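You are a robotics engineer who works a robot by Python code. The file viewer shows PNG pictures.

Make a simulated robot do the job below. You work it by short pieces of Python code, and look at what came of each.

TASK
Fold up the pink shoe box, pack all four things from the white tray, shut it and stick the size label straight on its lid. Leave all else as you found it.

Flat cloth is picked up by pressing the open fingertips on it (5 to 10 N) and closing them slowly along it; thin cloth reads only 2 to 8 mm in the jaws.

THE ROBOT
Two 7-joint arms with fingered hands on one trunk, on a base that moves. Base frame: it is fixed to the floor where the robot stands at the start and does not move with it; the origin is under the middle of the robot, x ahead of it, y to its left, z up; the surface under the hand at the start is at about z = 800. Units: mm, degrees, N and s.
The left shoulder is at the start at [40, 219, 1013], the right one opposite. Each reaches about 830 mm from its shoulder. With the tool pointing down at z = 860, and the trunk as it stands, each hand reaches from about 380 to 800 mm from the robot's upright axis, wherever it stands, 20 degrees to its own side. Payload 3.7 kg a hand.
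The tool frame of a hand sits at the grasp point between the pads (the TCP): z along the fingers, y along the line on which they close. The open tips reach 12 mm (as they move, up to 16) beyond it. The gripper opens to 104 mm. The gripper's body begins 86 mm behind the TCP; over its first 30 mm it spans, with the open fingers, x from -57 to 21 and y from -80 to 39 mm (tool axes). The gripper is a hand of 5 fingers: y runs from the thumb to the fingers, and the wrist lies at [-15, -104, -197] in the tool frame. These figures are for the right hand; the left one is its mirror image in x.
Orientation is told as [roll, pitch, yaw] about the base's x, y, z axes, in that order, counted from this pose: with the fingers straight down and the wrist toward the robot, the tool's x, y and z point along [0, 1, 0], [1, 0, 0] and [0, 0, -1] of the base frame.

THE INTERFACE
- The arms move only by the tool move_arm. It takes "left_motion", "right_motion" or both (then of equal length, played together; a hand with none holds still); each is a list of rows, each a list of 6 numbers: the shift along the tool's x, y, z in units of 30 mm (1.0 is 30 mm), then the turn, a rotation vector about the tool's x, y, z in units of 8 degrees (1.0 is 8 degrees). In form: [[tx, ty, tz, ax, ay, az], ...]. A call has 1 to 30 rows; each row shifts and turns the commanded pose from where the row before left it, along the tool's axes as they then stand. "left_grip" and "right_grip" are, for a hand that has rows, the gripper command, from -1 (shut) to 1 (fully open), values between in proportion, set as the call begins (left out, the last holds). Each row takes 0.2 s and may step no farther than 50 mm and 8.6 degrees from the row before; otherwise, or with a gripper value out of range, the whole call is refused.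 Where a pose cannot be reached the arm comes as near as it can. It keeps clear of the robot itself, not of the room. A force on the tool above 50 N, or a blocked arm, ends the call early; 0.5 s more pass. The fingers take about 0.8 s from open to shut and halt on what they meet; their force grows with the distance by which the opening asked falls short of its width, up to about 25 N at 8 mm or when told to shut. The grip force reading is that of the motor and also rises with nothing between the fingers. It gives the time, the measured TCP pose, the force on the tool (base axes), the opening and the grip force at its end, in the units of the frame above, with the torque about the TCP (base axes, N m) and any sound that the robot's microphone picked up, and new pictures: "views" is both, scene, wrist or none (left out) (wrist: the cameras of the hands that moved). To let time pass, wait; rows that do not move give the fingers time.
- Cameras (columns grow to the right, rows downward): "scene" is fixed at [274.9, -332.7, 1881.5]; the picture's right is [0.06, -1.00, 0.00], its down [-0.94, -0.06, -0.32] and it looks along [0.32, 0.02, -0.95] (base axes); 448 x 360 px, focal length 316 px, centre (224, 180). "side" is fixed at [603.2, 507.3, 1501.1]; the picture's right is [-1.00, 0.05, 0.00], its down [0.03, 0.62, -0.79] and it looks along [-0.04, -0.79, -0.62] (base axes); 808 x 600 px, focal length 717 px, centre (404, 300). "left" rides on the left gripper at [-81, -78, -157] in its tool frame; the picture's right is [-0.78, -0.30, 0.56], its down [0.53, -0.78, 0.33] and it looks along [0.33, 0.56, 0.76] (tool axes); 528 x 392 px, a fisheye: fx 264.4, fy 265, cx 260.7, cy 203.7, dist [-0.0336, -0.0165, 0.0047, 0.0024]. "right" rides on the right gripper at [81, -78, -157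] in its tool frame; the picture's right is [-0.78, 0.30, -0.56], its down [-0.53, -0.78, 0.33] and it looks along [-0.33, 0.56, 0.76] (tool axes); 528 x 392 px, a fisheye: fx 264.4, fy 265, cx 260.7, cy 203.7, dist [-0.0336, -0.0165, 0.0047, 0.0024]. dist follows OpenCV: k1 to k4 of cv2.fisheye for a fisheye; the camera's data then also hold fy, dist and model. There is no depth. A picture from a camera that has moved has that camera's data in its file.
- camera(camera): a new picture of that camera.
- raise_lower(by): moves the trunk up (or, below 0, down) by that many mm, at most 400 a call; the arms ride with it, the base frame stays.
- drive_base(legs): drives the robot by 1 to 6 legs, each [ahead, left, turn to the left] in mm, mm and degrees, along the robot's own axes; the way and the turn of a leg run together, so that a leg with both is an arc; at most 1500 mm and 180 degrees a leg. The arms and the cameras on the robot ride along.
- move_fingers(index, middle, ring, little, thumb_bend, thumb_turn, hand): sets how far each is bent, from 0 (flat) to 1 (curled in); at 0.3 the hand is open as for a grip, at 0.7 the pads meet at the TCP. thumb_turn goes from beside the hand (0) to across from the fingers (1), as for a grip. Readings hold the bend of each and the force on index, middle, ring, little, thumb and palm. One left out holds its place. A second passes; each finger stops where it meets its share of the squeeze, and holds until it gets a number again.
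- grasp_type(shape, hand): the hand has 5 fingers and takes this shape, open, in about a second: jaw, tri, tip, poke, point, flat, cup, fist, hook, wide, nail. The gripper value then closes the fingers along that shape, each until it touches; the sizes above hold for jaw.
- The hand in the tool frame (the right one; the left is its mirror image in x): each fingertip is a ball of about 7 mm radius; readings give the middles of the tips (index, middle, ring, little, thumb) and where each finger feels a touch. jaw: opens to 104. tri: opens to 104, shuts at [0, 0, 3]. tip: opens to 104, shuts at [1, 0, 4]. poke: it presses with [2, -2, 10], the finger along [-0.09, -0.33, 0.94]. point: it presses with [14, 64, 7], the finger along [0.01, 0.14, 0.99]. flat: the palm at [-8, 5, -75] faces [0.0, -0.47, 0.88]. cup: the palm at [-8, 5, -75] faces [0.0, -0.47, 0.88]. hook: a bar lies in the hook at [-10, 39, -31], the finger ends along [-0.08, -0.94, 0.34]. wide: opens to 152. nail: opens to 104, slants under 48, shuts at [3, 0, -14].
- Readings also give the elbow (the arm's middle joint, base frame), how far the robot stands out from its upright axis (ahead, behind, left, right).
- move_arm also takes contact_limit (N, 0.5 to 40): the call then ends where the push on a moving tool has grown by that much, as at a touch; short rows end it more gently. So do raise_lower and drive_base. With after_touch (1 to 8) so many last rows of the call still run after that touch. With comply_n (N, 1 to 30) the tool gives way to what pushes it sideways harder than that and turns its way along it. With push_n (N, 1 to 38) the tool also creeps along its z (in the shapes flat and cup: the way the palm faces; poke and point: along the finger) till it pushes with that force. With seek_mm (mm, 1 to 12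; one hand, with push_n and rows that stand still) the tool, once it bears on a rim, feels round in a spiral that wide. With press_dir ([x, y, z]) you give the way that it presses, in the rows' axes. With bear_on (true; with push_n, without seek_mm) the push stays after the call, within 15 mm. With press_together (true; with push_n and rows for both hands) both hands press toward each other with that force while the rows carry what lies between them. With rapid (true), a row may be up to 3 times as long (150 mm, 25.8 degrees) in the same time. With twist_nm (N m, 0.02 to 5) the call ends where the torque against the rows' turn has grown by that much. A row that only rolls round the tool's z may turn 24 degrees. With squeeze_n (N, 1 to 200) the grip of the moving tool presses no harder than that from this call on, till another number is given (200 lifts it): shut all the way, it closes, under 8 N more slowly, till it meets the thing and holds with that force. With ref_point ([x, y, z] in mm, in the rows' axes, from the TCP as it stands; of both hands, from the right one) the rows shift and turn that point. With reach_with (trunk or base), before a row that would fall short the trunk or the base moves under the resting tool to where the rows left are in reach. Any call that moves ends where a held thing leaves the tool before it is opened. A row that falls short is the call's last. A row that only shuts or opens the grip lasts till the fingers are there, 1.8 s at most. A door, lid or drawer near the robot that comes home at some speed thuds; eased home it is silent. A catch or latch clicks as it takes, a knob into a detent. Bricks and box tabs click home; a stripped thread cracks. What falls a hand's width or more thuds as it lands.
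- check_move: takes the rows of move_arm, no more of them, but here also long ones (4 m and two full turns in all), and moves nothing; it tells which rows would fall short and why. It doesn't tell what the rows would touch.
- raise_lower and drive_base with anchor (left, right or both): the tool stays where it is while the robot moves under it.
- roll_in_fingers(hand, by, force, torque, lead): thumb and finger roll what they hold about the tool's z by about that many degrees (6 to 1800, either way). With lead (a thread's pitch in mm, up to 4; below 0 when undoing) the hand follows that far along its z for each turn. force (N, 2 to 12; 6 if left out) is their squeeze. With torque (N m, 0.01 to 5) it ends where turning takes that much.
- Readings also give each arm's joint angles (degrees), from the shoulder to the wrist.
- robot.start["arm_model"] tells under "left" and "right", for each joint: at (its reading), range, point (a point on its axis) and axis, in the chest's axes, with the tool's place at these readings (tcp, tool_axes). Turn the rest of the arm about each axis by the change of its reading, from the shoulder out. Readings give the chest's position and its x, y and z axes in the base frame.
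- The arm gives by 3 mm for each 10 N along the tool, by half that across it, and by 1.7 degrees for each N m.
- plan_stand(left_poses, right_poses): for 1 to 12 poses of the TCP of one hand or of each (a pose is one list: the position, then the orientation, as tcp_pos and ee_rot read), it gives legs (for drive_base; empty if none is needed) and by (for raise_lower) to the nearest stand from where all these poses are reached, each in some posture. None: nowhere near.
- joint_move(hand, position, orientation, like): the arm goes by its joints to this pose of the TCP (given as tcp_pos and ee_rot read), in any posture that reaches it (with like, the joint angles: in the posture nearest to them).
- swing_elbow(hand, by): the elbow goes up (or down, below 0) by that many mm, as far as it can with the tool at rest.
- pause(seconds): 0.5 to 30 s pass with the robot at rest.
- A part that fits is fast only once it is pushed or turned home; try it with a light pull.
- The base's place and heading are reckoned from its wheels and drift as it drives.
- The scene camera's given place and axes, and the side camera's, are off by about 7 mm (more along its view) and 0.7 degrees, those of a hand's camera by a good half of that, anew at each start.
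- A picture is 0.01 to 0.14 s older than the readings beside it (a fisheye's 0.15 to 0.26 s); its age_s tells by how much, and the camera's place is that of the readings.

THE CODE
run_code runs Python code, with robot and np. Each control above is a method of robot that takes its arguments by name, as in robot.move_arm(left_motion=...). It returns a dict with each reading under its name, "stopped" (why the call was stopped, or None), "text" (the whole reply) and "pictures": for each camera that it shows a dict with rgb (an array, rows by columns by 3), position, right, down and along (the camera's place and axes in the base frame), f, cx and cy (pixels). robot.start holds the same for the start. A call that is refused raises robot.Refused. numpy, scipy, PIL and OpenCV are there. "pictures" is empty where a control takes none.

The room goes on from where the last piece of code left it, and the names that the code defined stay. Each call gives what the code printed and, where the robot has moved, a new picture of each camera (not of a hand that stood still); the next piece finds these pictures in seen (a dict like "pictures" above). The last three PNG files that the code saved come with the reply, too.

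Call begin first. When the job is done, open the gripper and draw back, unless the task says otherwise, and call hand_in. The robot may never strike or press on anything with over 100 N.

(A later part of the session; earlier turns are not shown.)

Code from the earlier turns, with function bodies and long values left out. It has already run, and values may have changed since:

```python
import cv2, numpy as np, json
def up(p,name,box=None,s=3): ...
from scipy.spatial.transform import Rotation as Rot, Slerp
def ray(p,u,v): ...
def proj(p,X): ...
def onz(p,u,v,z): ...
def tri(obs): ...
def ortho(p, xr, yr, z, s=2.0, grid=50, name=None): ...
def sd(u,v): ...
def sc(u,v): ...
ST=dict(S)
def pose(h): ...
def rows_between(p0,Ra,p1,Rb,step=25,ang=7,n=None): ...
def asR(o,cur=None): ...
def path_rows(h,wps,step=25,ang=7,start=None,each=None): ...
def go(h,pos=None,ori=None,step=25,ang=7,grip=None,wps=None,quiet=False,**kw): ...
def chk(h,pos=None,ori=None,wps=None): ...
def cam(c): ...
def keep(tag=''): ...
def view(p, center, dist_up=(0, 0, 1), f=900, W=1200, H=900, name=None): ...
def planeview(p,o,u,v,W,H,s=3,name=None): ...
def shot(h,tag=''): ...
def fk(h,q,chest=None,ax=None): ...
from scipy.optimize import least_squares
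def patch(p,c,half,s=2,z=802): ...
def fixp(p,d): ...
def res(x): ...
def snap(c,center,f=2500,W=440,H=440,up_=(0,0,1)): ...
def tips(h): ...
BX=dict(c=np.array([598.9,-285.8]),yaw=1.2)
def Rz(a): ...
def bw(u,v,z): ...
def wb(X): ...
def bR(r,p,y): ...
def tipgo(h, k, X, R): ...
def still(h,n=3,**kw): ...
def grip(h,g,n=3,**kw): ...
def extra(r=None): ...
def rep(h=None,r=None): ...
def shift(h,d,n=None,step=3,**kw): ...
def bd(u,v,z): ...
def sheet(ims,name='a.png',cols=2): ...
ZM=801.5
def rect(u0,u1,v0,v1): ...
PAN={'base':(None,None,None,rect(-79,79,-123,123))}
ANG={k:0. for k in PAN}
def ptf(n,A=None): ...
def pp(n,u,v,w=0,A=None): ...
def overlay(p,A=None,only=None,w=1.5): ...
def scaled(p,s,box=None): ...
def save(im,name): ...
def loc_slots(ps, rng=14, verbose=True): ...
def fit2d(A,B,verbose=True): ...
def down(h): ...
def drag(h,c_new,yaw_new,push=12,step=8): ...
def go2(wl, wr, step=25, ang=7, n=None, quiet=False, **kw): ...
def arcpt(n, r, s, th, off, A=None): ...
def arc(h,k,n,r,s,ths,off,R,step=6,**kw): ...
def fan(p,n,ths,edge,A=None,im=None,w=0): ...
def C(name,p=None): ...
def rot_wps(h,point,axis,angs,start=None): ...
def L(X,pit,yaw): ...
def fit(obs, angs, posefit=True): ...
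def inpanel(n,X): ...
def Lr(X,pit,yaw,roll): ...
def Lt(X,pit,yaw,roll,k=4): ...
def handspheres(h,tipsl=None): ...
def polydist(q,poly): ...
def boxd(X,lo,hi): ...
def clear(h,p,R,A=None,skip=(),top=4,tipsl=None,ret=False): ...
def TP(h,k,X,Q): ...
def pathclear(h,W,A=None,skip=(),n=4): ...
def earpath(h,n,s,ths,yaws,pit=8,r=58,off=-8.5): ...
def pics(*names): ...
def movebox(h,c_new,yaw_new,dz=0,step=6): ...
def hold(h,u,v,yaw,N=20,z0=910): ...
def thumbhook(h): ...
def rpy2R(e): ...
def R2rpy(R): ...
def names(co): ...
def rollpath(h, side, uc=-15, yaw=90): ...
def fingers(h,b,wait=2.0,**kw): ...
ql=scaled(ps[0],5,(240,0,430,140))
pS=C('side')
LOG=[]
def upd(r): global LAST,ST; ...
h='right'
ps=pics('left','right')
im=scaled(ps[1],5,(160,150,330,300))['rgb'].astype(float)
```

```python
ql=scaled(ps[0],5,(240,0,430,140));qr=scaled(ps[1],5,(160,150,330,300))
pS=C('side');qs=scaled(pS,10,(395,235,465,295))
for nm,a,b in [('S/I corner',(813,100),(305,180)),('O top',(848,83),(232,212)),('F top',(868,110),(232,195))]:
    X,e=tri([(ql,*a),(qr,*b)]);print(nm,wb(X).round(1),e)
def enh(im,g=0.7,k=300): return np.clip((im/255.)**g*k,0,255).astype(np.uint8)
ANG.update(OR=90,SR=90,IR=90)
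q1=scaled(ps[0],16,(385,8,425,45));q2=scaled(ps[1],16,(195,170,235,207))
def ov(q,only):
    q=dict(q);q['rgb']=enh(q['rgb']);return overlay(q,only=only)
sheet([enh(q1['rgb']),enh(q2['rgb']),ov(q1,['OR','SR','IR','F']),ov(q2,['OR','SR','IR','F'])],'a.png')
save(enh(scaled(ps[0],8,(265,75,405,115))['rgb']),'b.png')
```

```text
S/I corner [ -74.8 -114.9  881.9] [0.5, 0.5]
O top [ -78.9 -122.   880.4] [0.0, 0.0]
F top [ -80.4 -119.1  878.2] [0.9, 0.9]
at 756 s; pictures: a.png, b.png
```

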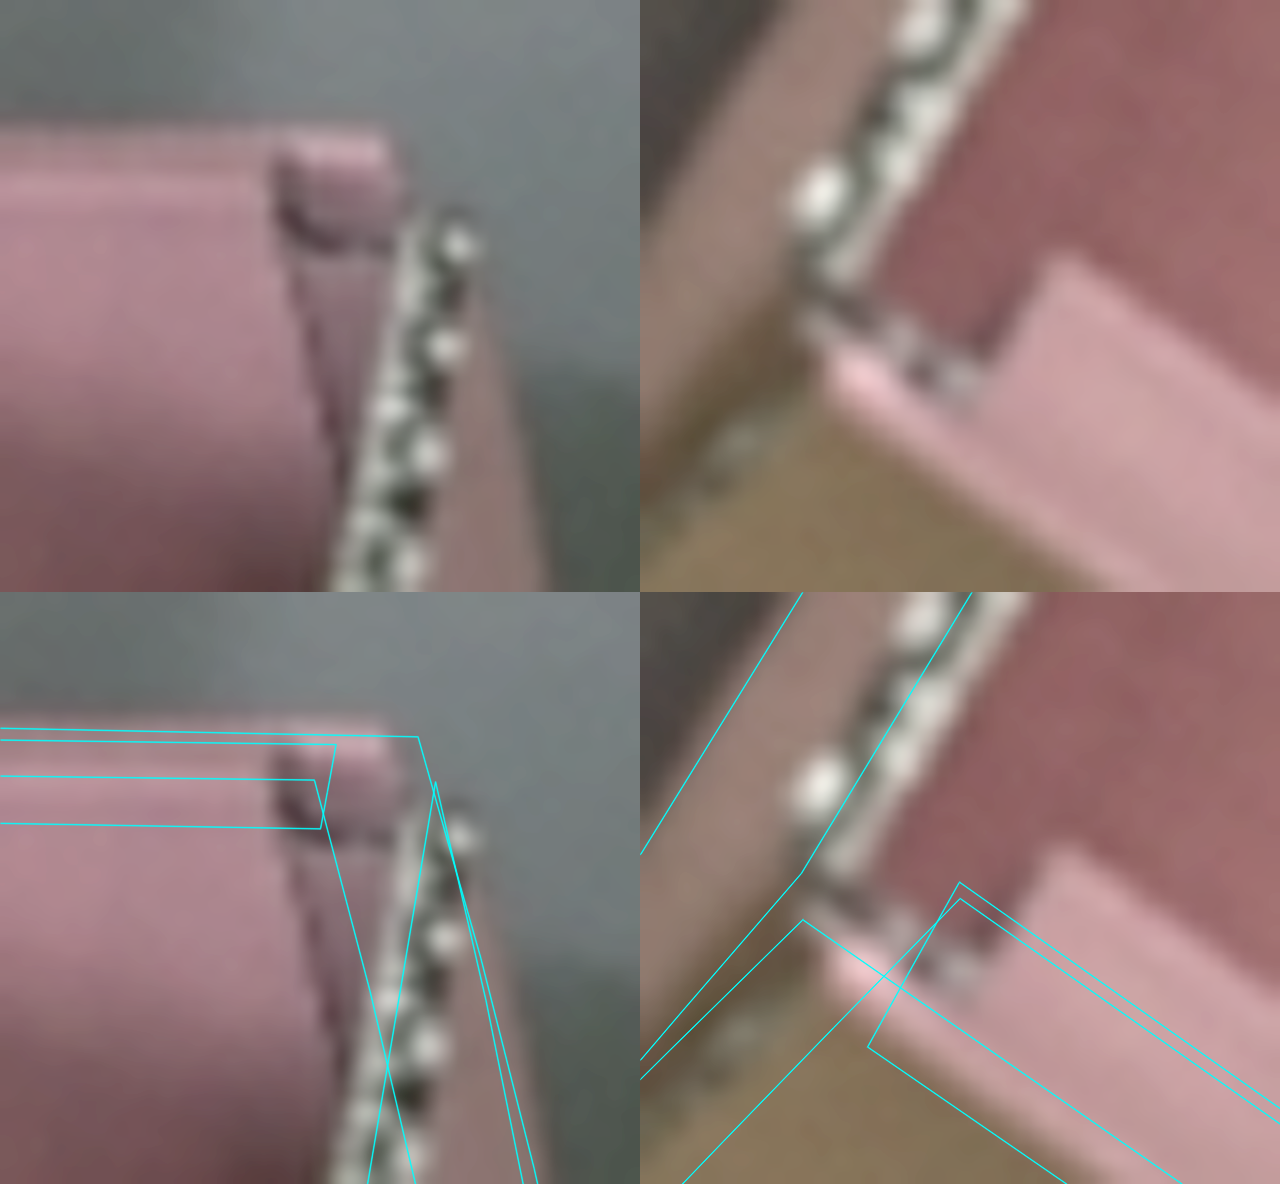

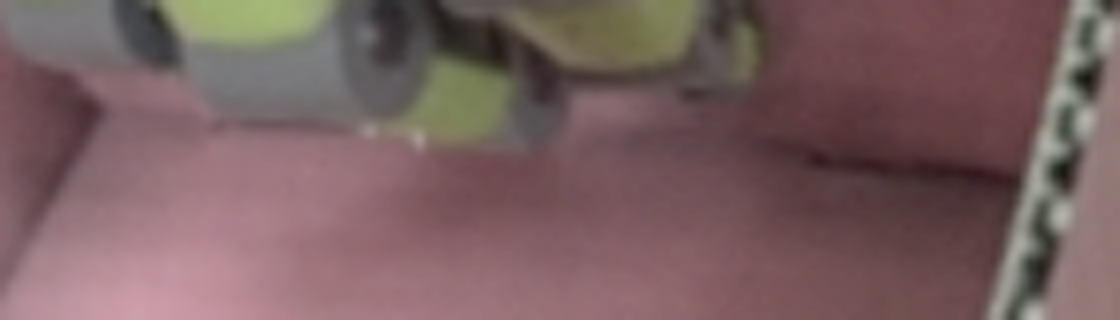

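```python
h='right'
shift(h,[0,0,3],n=2)
r=upd(robot.move_fingers(index=0.56,middle=0.56,ring=0.56,little=0.5,thumb_bend=0.62,hand=h));rep(h)
r=upd(robot.pause(seconds=2));rep(h);print(ST['right_bend']);print(r['text'][-600:])
ps=pics('left','right')
save(enh(scaled(ps[0],5,(240,0,430,140))['rgb']),'a.png');save(enh(scaled(ps[1],5,(160,150,330,300))['rgb'],0.7,280),'b.png')
```

```text
SOUND> 757.5 heard: click, click
R p [555.9, -394.6, 829.8] r [-0.3, -0.9, 98.8] F [0.2, -0.6, -0.8] op 29.5 ff [0.0, 0.1, 0.1, 0.0, 0.1, 0.0]  | t 757.5  {'heard': 'click, click'}
R p [555.9, -394.4, 829.8] r [-0.3, -0.9, 98.8] F [0.2, -0.4, -0.3] op 29.4 ff [0.0, 0.0, 0.0, 0.0, 0.0, 0.0]  | t 759.5  
[0.56, 0.56, 0.56, 0.5, 0.63, 1.0]
 0.1
right_shape: fingers
right_bend: [0.56, 0.56, 0.56, 0.5, 0.63, 1.0]
right_finger forces: [0.0, 0.0, 0.0, 0.0, 0.0, 0.0]
right_fingertips: [[6.3, 24.7, 3.8], [-10.9, 24.6, 4.2], [-26.8, 26.1, -0.6], [-42.2, 35.0, -12.7], [-1.3, -18.3, 2.8]]
right_joint angles: [69.1, 38.7, -77.8, 84.6, 106.5, -66.4, -61.6]
right_elbow: [365.4, -691.5, 1044.6]
trunk travel left (down, up): [-371.0, 101.0]
robot x, y, heading: [77.0, -290.8, 0.3]
stands out: [560.0, 363.0, 456.0, 476.0]
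chest position: [77.6, -291.7, 1132.2]
chest axes: [[1.0, 0.0078, -0.0005], [-0.0078, 1.0, 0.0006], [0.0005, -0.0006, 1.0]]
at 760 s; pictures: scene, right, side, a.png, b.png
```

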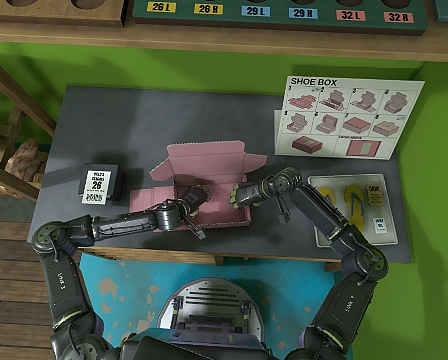

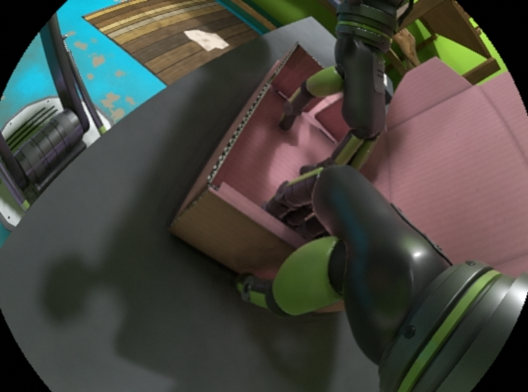

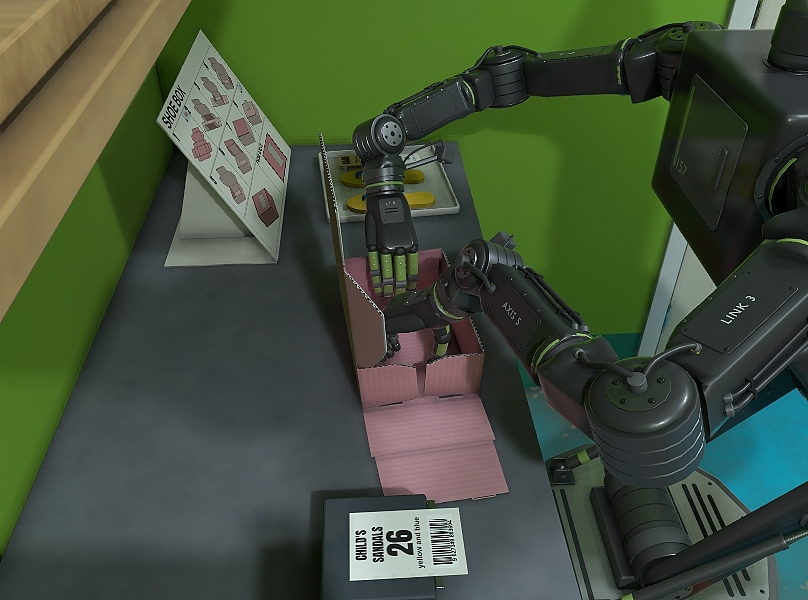

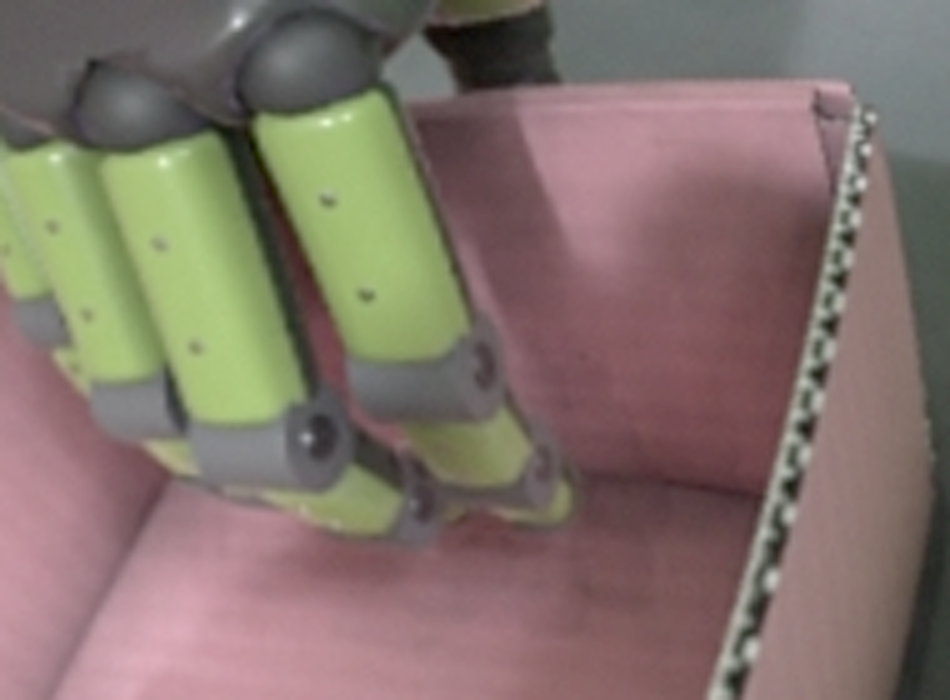

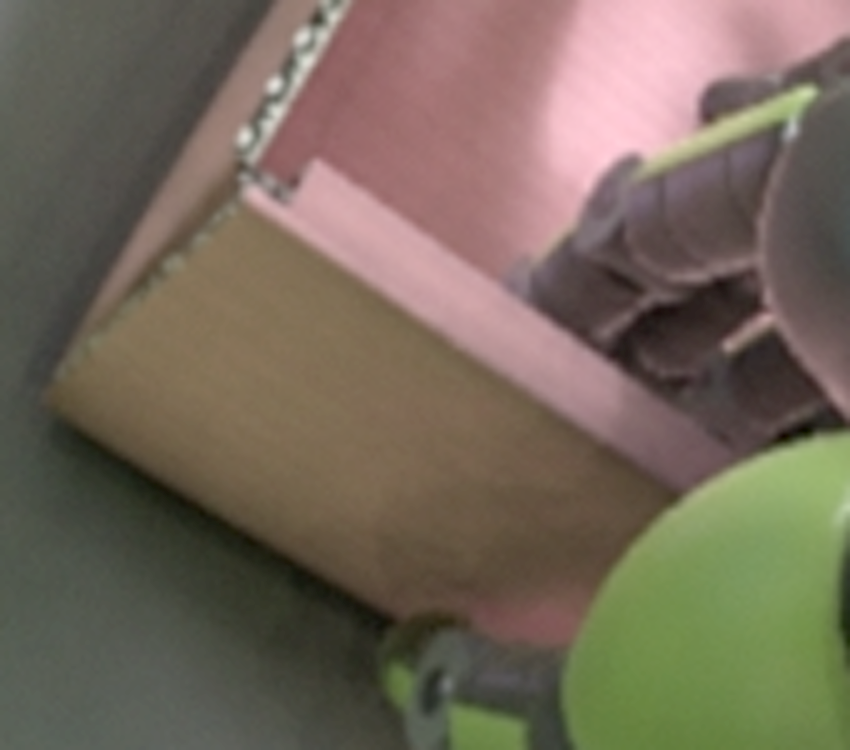

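```python
ANG.update(OR=90,SR=90,IR=90.7,FeR=90,BeR=90)
pL,RL=pose('left')
W=[(pL+[0,0,12],RL),(pL+bd(-8,0,110),RL),(bw(-70,90,1000),RL)]
pathclear('left',W,skip=('base',),n=2)
go('left',wps=W[:1],step=4);go('left',wps=W[1:],step=15)
h='right'
go(h,bw(-15,-120,850),bR(0,0,90),step=5)
ps=pics('side','left','right')
loc_slots(ps,rng=8)
qs=scaled(ps[0],2.6,(250,130,530,510))
save(overlay(qs),'a.png');save(overlay(scaled(ps[1],2)),'c.png')
```

```text
f1/table:9 f0/table:10 th/table:10
   f1/table:15 f0/table:16 th/table:16
--
   f2/lid:26 f3/lid:26 f3/B:27
   f2/lid:33 f3/lid:33 f1/lid:41
--
   f2/lid:65 f3/lid:65 f2/tuck:73
   f3/WL:90 f2/lid:97 f2/tuck:97
--
L p [541.6, -234.3, 816.5] r [-0.3, -0.2, -30.4] F [0.0, 1.2, 2.7] op 56.9 ff [0.9, 0.7, 0.1, 0.0, 0.1, 0.0] [[-9.6, 38.0, 12.4], [7.6, 35.3, 11.9], None, None, None] | t 761.6  
L p [468.0, -197.1, 998.6] r [-0.3, -1.2, -30.3] F [0.9, -0.3, 0.5] op 56.9 ff [0.0, 0.0, 0.0, 0.0, 0.1, 0.0]  | t 765.2  
R p [555.6, -396.9, 849.5] r [0.0, 0.2, 98.2] F [0.0, -0.4, 0.6] op 29.4 ff [0.0, 0.0, 0.1, 0.0, 0.0, 0.1]  | t 766.5  
box [ 552.2 -275.8] 7.9 n 3 res [1.7 0.7 2.4]
at 767 s; pictures: scene, right, left, side, a.png, c.png
```

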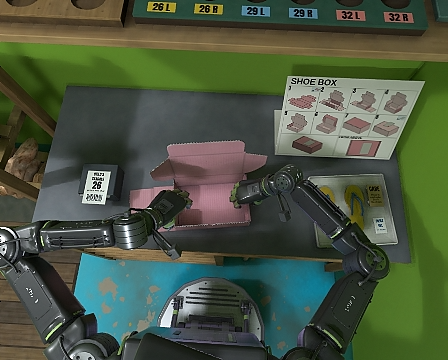

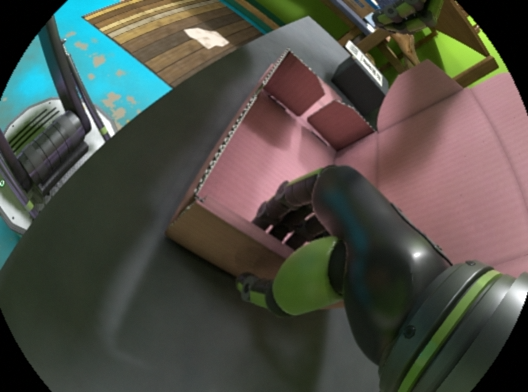

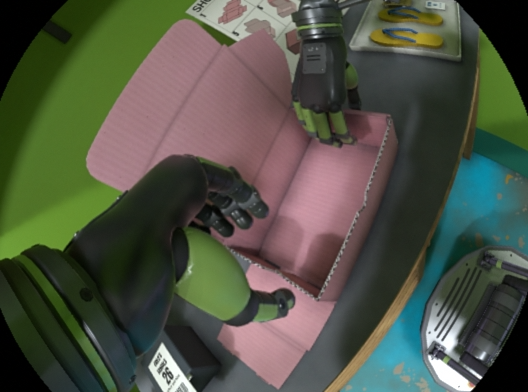

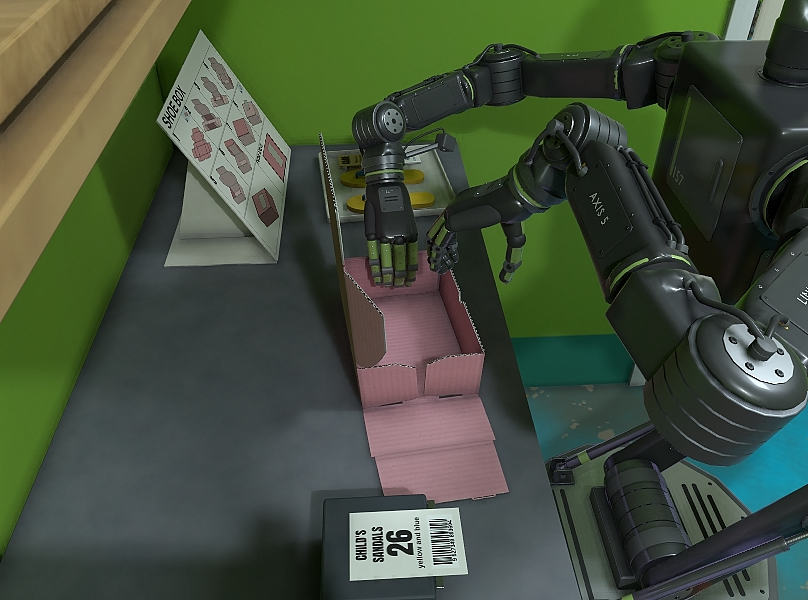

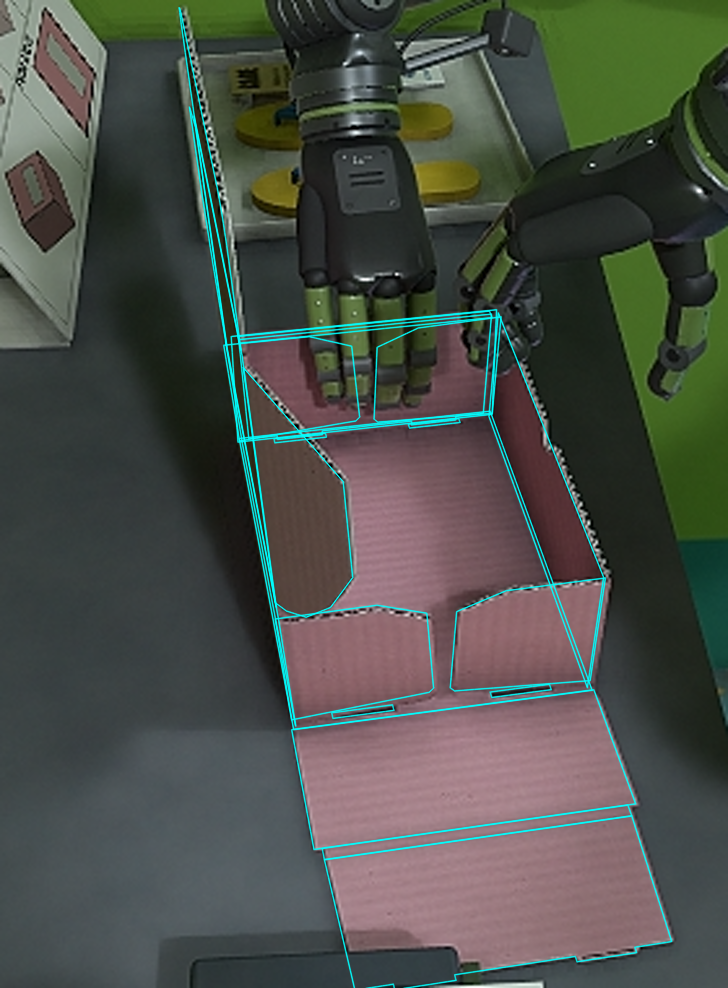

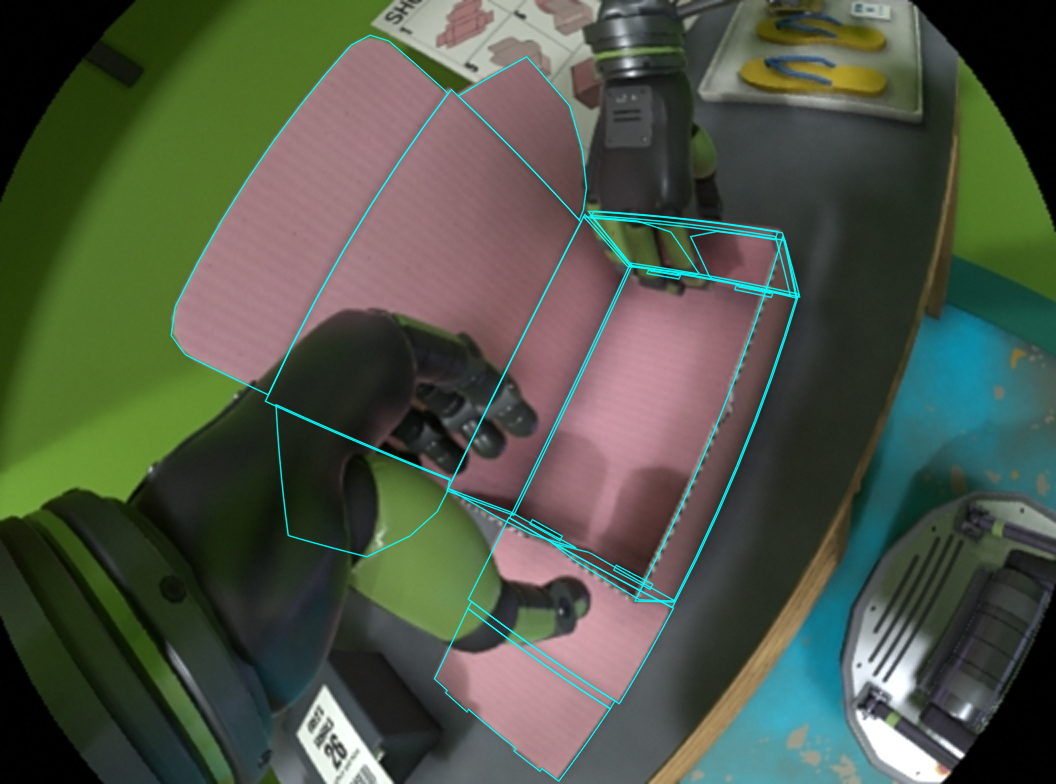

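```python
BX['c']=np.array([551.7,-275.4]);BX['yaw']=8.4
h='right'
go(h,bw(-15,-120,850),bR(0,0,90),step=5,quiet=True)
grip(h,-0.5,n=4);print(ST['right_shape'],ST['right_fingertips'])
grip(h,-1,n=8,squeeze_n=10);rep(h)
movebox(h,(538,-345),0.0,dz=1.5,step=5)
shift(h,[0,0,-1.5],n=1)
ps=pics('side','left','right')
loc_slots([ps[0]],rng=20)
qs=scaled(ps[0],2.6,(250,100,530,480))
save(overlay(qs),'a.png');save(overlay(scaled(ps[1],2)),'c.png')
```

```text
jaw [[5.5, 20.7, 4.0], [-11.5, 19.7, 4.3], [-26.6, 19.9, 0.2], [-42.1, 23.0, -12.5], [-0.4, -21.4, 2.8]]
R p [554.6, -396.8, 850.4] r [0.0, -0.2, 98.3] F [-0.8, -0.8, -0.6] op 4.0 ff [5.5, 1.4, 1.7, 0.8, 9.3, 0.1] [[5.8, 3.7, 4.0], [-10.6, 3.0, 4.3], [-27.1, 1.7, -0.4], [-42.2, 0.0, -11.7], [0.1, -5.6, 3.3]] | t 771.9  
R p [521.2, -466.3, 852.3] r [0.0, 0.1, 90.1] F [1.1, 0.5, -1.3] op 3.7 ff [5.8, 1.4, 2.1, 0.3, 9.5, 0.0] [[6.2, 5.6, 3.6], [-10.2, 3.2, 3.8], [-26.7, 2.4, -0.7], [-41.6, 0.3, -13.4], [-0.1, -5.0, 2.4]] | t 775.5  
too few [[ 42.  116.9]]
at 776 s; pictures: scene, right, side, a.png, c.png
```

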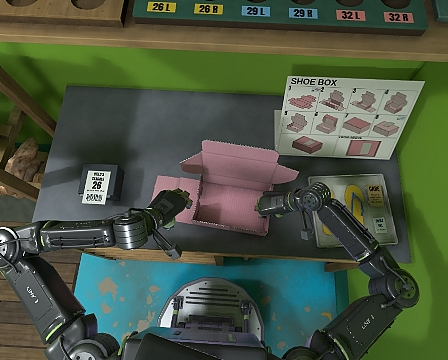

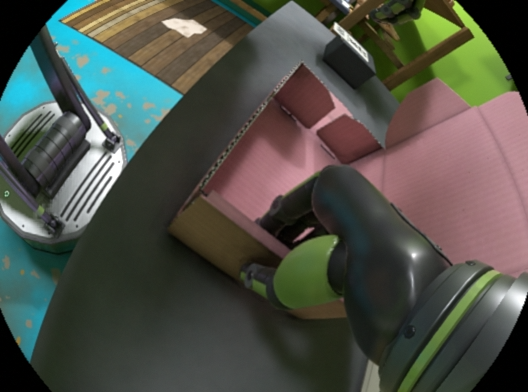

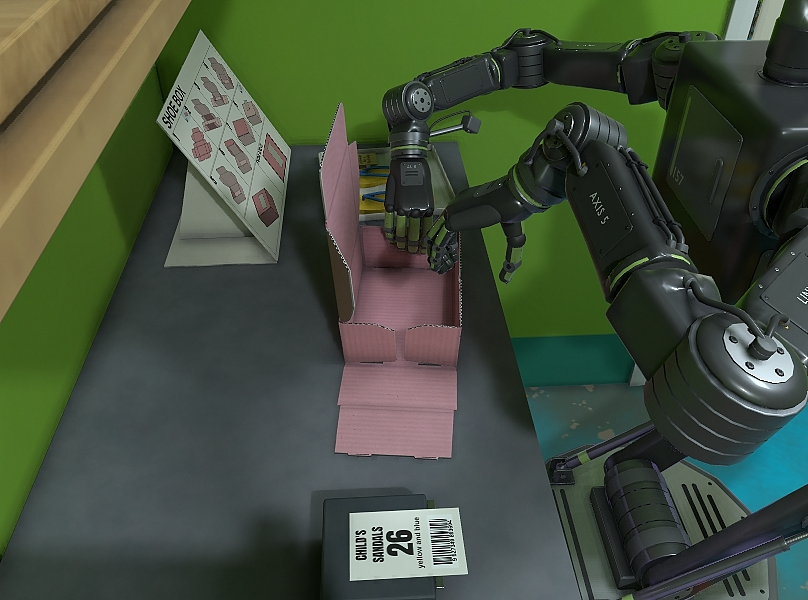

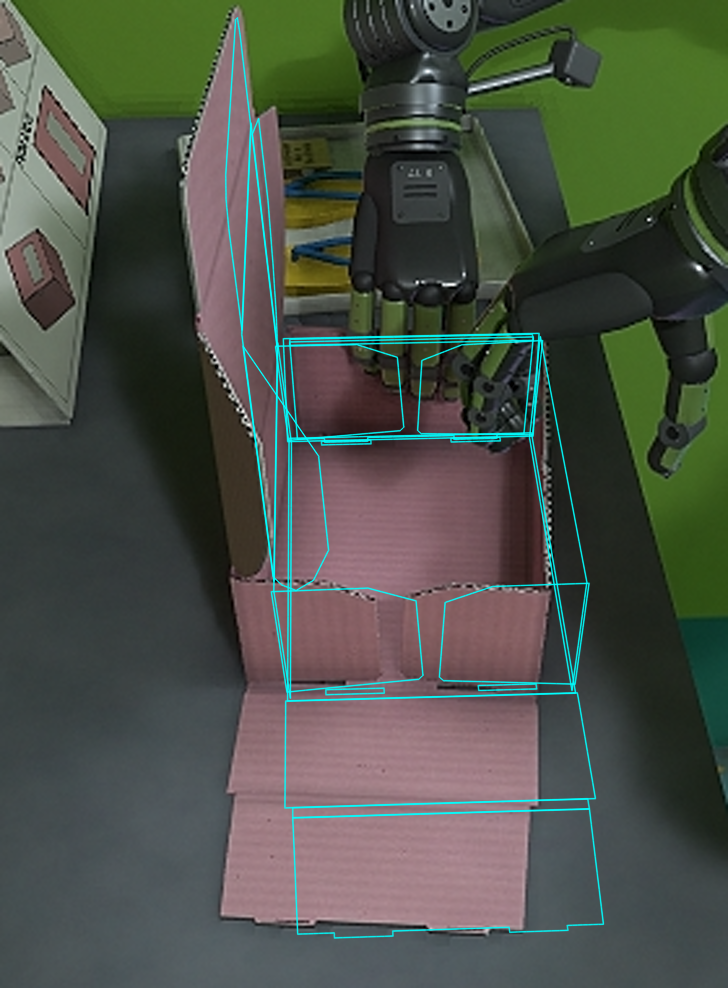

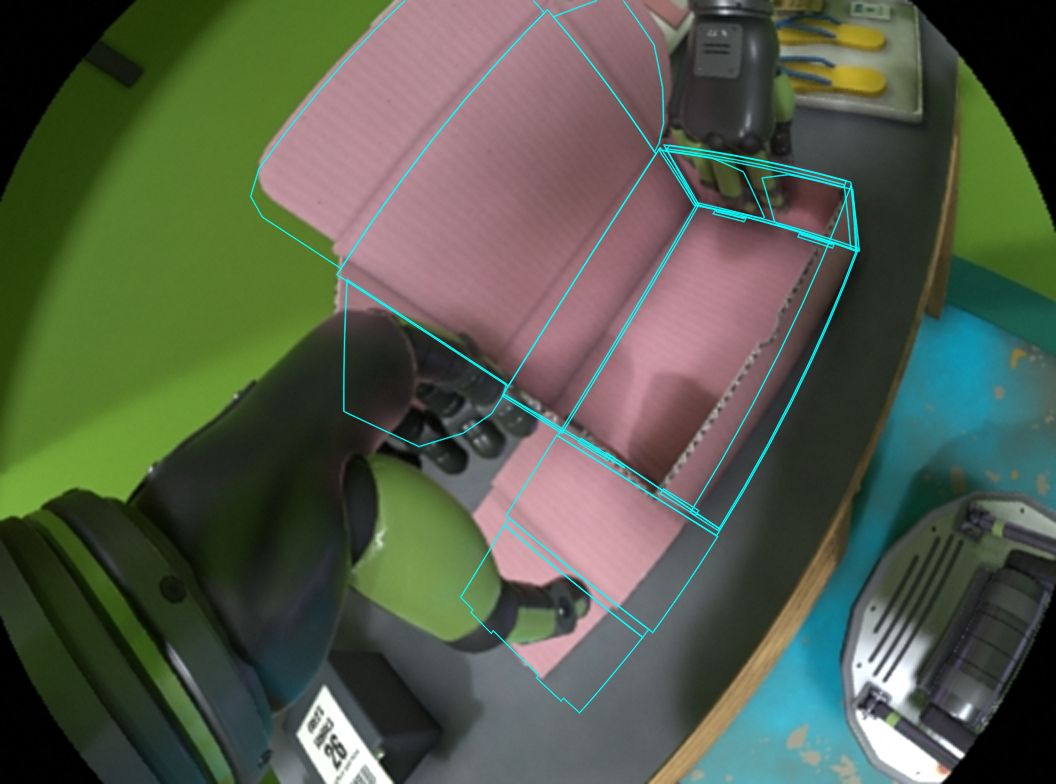

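```python
def ptf(n,A=None):
    A=A or ANG
    par,o,ax,_=PAN[n]
    if par is None:
        Rt=Rot.from_euler('xy',[BX.get('rx',0),BX.get('ry',0)],degrees=True).as_matrix()
        return Rz(BX['yaw'])@Rt,np.array([*BX['c'],ZM+BX.get('dz',0)])
    R,t=ptf(par,A);o=np.array([*o,0.]);Ri=Rot.from_rotvec(np.array([*ax,0.])*np.radians(A[n])).as_matrix()
    return R@Ri,t+R@(o-Ri@o)
def fit6(obs,angs=(),free=('rx','ry','dz')):
    x0=[*BX['c'],BX['yaw']]+[BX.get(k,0.) for k in free]+[ANG[a] for a in angs]
    def setx(x):
        BX['c']=np.array(x[:2]);BX['yaw']=float(x[2])
        for k,t in zip(free,x[3:]): BX[k]=float(t)
        for a,t in zip(angs,x[3+len(free):]): ANG[a]=float(t)
    def f(x):
        setx(x);r=[]
        for ob in obs:
            p,n,uv,px=ob[:4];X=pp(n,*uv,ob[4] if len(ob)>4 else 1.0);o,d=ray(p,*px);e=X-o;r+=list(e-d*(e@d))
        return np.array(r)
    s=least_squares(f,x0,loss='soft_l1');setx(s.x)
    print({k:np.round(v,2) for k,v in BX.items()},{a:round(ANG[a],1) for a in angs},'res',np.linalg.norm(s.fun.reshape(-1,3),axis=1).round(1))
def flat():
    for k in('rx','ry','dz'): BX[k]=0.
ql=scaled(ps[1],2);qr=scaled(ps[2],2)
fit6([(qs,'IL',(73.5,284),(221,916)),(qs,'IL',(-73.5,284),(524,929)),(qs,'OL',(80,202),(228,793)),(qs,'OL',(-80,202),(538,805)),(qs,'F',(-157,119.5),(549,591),0),(qs,'B',(156.5,119.5),(232,578),0),
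      (ql,'IL',(-73.5,284),(543,676)),(ql,'OL',(80,202),(492,484)),(ql,'F',(-157,119.5),(663,486),0),(ql,'OR',(-80,-202),(851,186),0),(qr,'F',(-157,119.5),(603,126),0),(qr,'OR',(-80,-202),(402,388),0),(qr,'base',(-79,-123),(340,466),-1)],angs=('OL',))
save(overlay(qs),'a.png');save(overlay(ql),'b.png');save(overlay(qr),'c.png')
```

```text
{'c': array([ 550.3, -349.9]), 'yaw': np.float64(-5.16), 'rx': np.float64(-0.96), 'ry': np.float64(-0.68), 'dz': np.float64(0.14)} {'OL': 1.5} res [0.9 0.2 1.1 1.3 1.2 1.6 4.3 0.6 8.2 2.8 3.7 1.4 2.9]
at 776 s; pictures: a.png, b.png, c.png
```

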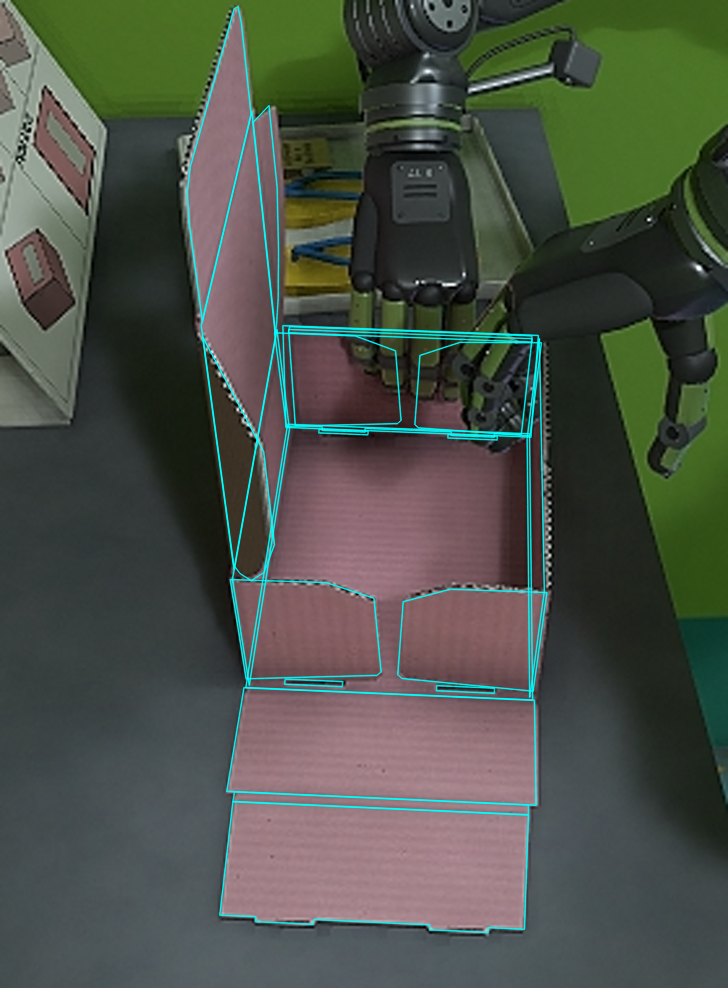

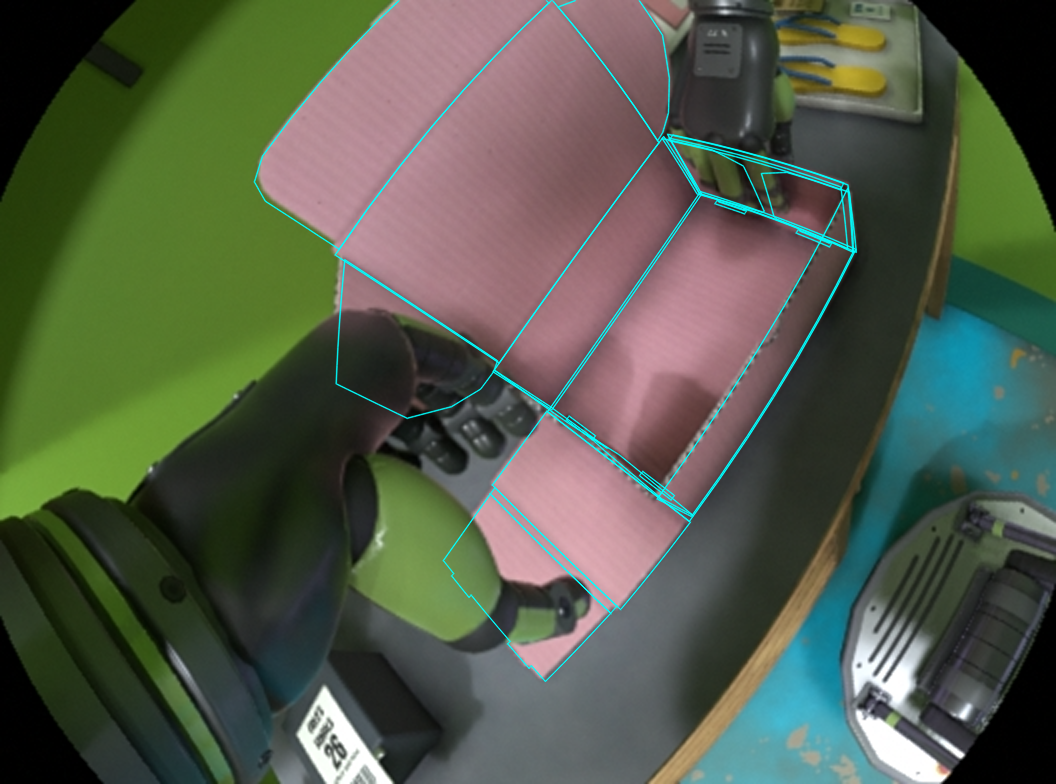

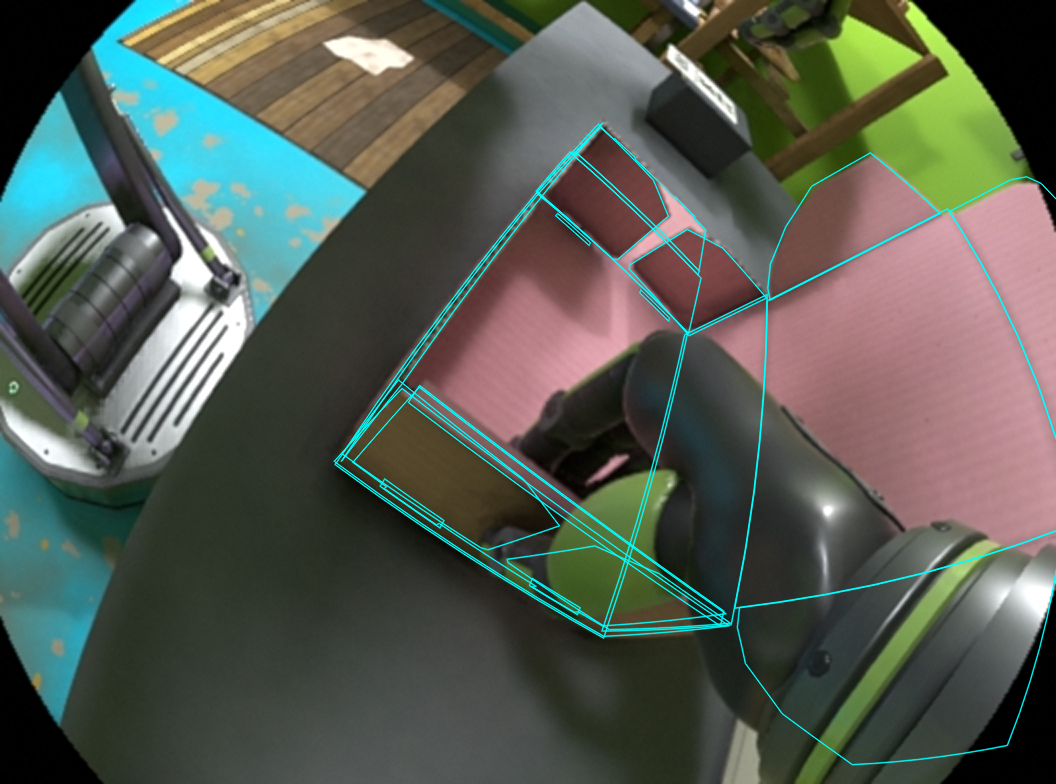

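```python
flat();ANG['OL']=0
h='left'
go(h,bw(-42,300,960),bR(0,-14,-83),step=20);print(ST['left_joint angles'],ST['left_elbow'])
thumbhook(h)
QL=bR(0,-14,-83)
W=[TP(h,4,bw(-42,312,850),QL),TP(h,4,bw(-42,312,811),QL),TP(h,4,bw(-42,274,811),QL)]
for w in W: print(clear(h,*w,top=6))
chk(h,wps=W)
hr='right'
still(hr,3,squeeze_n=20)
RSTART=pose(hr)
Wt=rot_wps(hr,bw(0,-124.5,800),bd(1,0,0),[3,6,9,12])
Wt=[(p_+[0,0,-1.5],R_) for p_,R_ in Wt]
chk(hr,wps=Wt)
go(hr,wps=Wt,step=3,ang=1.5)
ps=pics('side','left','right')
```

```text
L p [534.1, -47.2, 960.4] r [-0.2, -14.4, -88.3] F [-0.2, 0.7, -0.6] op 56.9 ff [0.1, 0.0, 0.0, 0.0, 0.0, 0.0]  | t 778.6  
[72.8, 62.6, -64.9, 89.6, 128.3, -76.7, -65.8] [270.5, 201.0, 1083.1]
[[-11.8, 91.9, -18.9], [10.6, 76.0, -5.3], [30.5, 67.1, -9.8], [45.9, 49.8, -24.6], [-0.9, -30.0, -15.1]] [0.04, 0.2, 0.26, 0.4, 0.4, 1.0]
th/disp:40 th/table:42 th/IL:45 flange/disp:49 f1/SL:56 f1/IL:56
th/table:3 flange/disp:12 f1/SL:17 f1/IL:17 th/IL:17 f1/OL:18
th/IL:0 th/table:3 f1/OL:17 f2/OL:19 f1/table:20 f2/table:22
every row is in reach
left fingertips at the last pose, as now bent (base frame): [[528.0, -191.0, 843.0], [550.0, -178.0, 826.0], [568.0, -167.0, 828.0], [584.0, -147.0, 839.0], [534.0, -73.0, 810.0]]
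every row is in reach
right fingertips at the last pose, as now bent (base frame): [[515.0, -467.0, 847.0], [533.0, -468.0, 847.0], [549.0, -471.0, 852.0], [565.0, -473.0, 864.0], [521.0, -485.0, 844.0]]
R p [521.5, -476.3, 848.3] r [-1.1, -11.9, 90.1] F [-0.1, 0.1, -0.2] op 3.4 ff [13.2, 3.4, 2.2, 1.3, 20.1, 0.1] [[7.1, 7.2, 4.1], [-10.2, 3.9, 2.7], [-26.7, 0.7, -2.2], [-41.2, 1.5, -14.6], [0.2, -4.6, 4.0]] | t 792.1
at 793 s; pictures: scene, right, left, side
```

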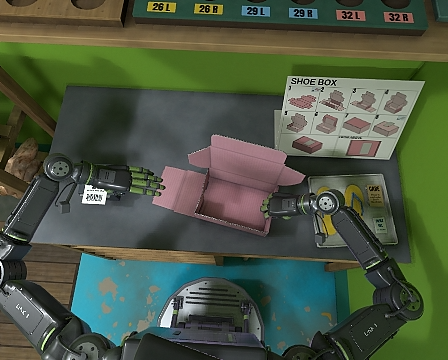

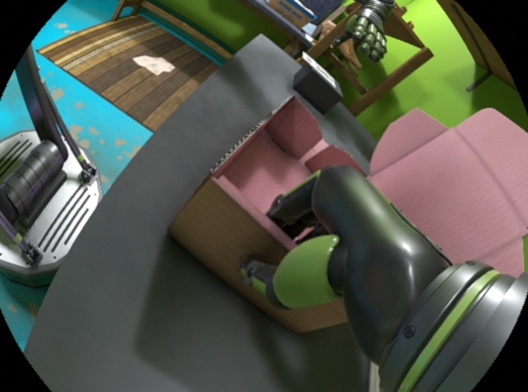

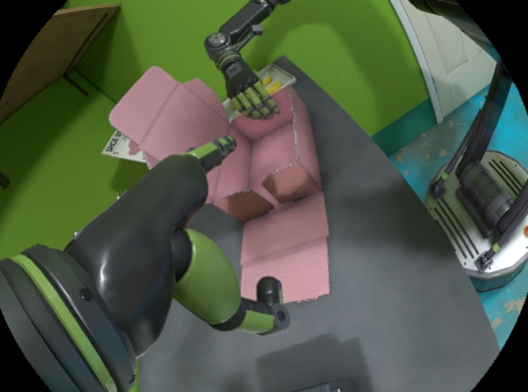

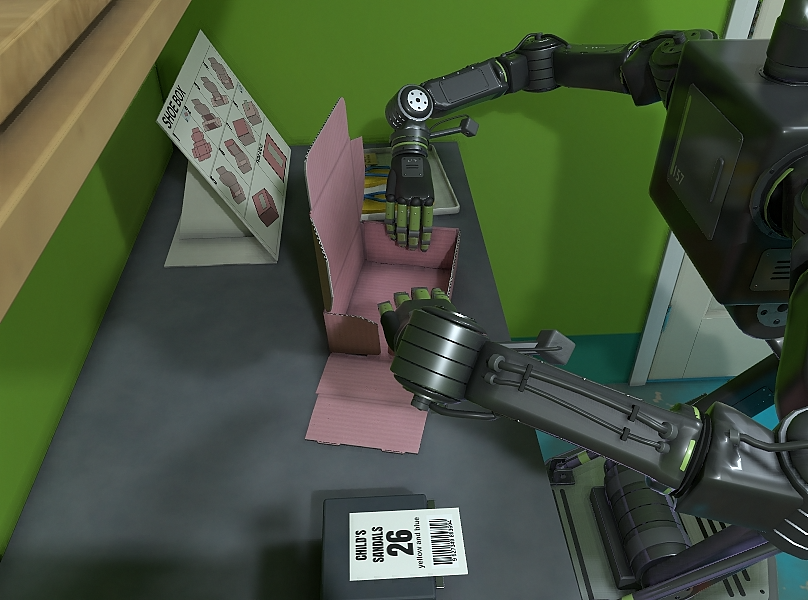

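```python
print(ST['left_bend'])
qs=scaled(ps[0],2.6,(250,100,530,480));ql=scaled(ps[1],3,(180,130,380,330));qr=scaled(ps[2],2)
save(qs['rgb'],'a.png');save(ql['rgb'],'b.png')
for a,b in [((305,439),(245,305)),((419,453),(329,293)),((316,393),(243,235))]:
    X,e=tri([(ps[0],*a),(ps[1],*b)]);print(X.round(1),e)
```

```text
[0.01, 0.05, 0.05, 0.18, 0.4, 1.0]
[ 689.  -108.2  790.6] [1.1, 1.1]
[544.2 -60.4 813.4] [1.6, 1.6]
[ 681.5 -235.2  773.3] [20.4, 20.4]
at 793 s; pictures: a.png, b.png
```

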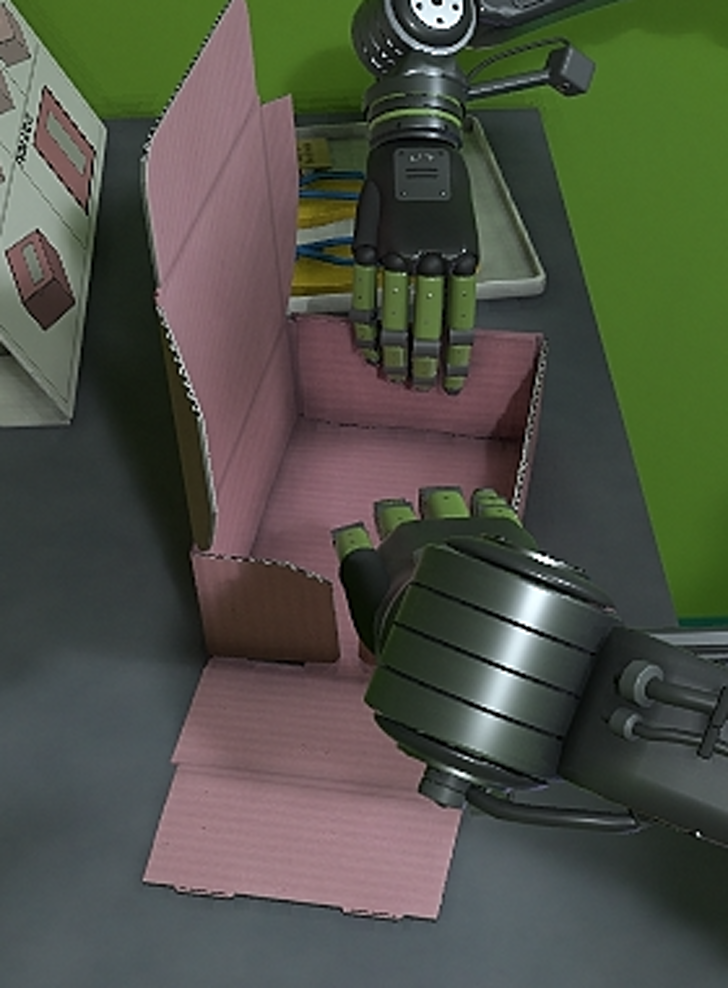

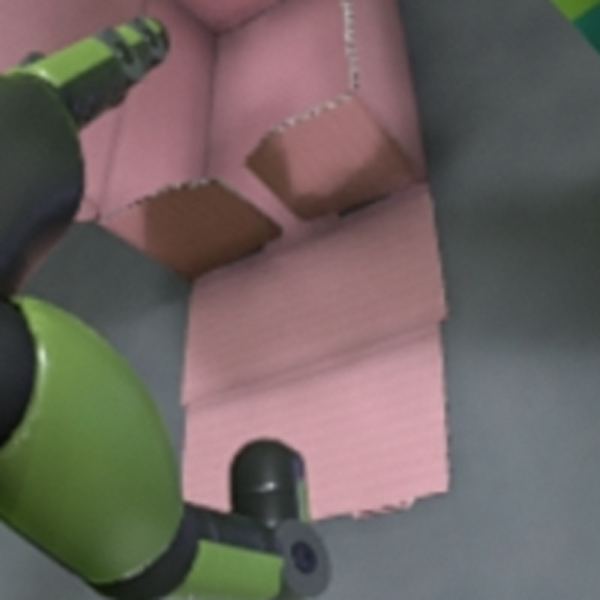

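```python
fit6([(qs,'IL',(73.5,284),(143,881)),(qs,'IL',(-73.5,284),(438,918)),(qs,'OL',(80,202),(173,763)),(qs,'OL',(80,123),(209,658)),(qs,'B',(156.5,119.5),(192,551),0),(qs,'OR',(-80,-202),(543,335),0),(qs,'WR',(279,-180.5),(291,96),0),
      (ql,'IL',(-73.5,284),(449,490)),(ql,'OL',(-80,202),(447,317)),(ql,'OL',(-80,123),(429,185)),(ql,'OL',(80,202),(181,402)),(ql,'F',(-157,119.5),(354,93),0),(ql,'B',(156.5,119.5),(100,220),0),
      (qr,'F',(-157,119.5),(586,194),0),(qr,'OR',(-80,-202),(424,358),0),(qr,'base',(-79,-123),(336,466),-1)],angs=('OL','IL'))
for uv in [(73.5,284),(0,284),(-42,287),(-73.5,284)]: print(uv,pp('IL',*uv,-1.5).round(1))
for uv in [(79,123),(-79,123),(79,-123),(-79,-123)]: print(uv,pp('base',*uv,-1.5).round(1))
save(overlay(qs),'a.png');save(overlay(ql),'b.png')
```

```text
{'c': array([ 561.7, -360.6]), 'yaw': np.float64(-11.67), 'rx': np.float64(-0.4), 'ry': np.float64(-0.71), 'dz': np.float64(-0.59)} {'OL': 0.8, 'IL': 0.4} res [3.9 3.6 4.1 4.5 2.9 2.2 4.6 1.9 1.3 1.5 0.8 3.7 0.7 4.6 1.5 2.1]
(73.5, 284) [691.1 -97.3 801.2]
(0, 284) [619.1 -82.4 800.3]
(-42, 287) [578.6 -71.  799.8]
(-73.5, 284) [547.2 -67.6 799.3]
(79, 123) [ 663.9 -256.1  799.5]
(-79, 123) [ 509.2 -224.2  797.6]
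(79, -123) [ 614.2 -497.   801.3]
(-79, -123) [ 459.4 -465.1  799.3]
at 793 s; pictures: a.png, b.png
```

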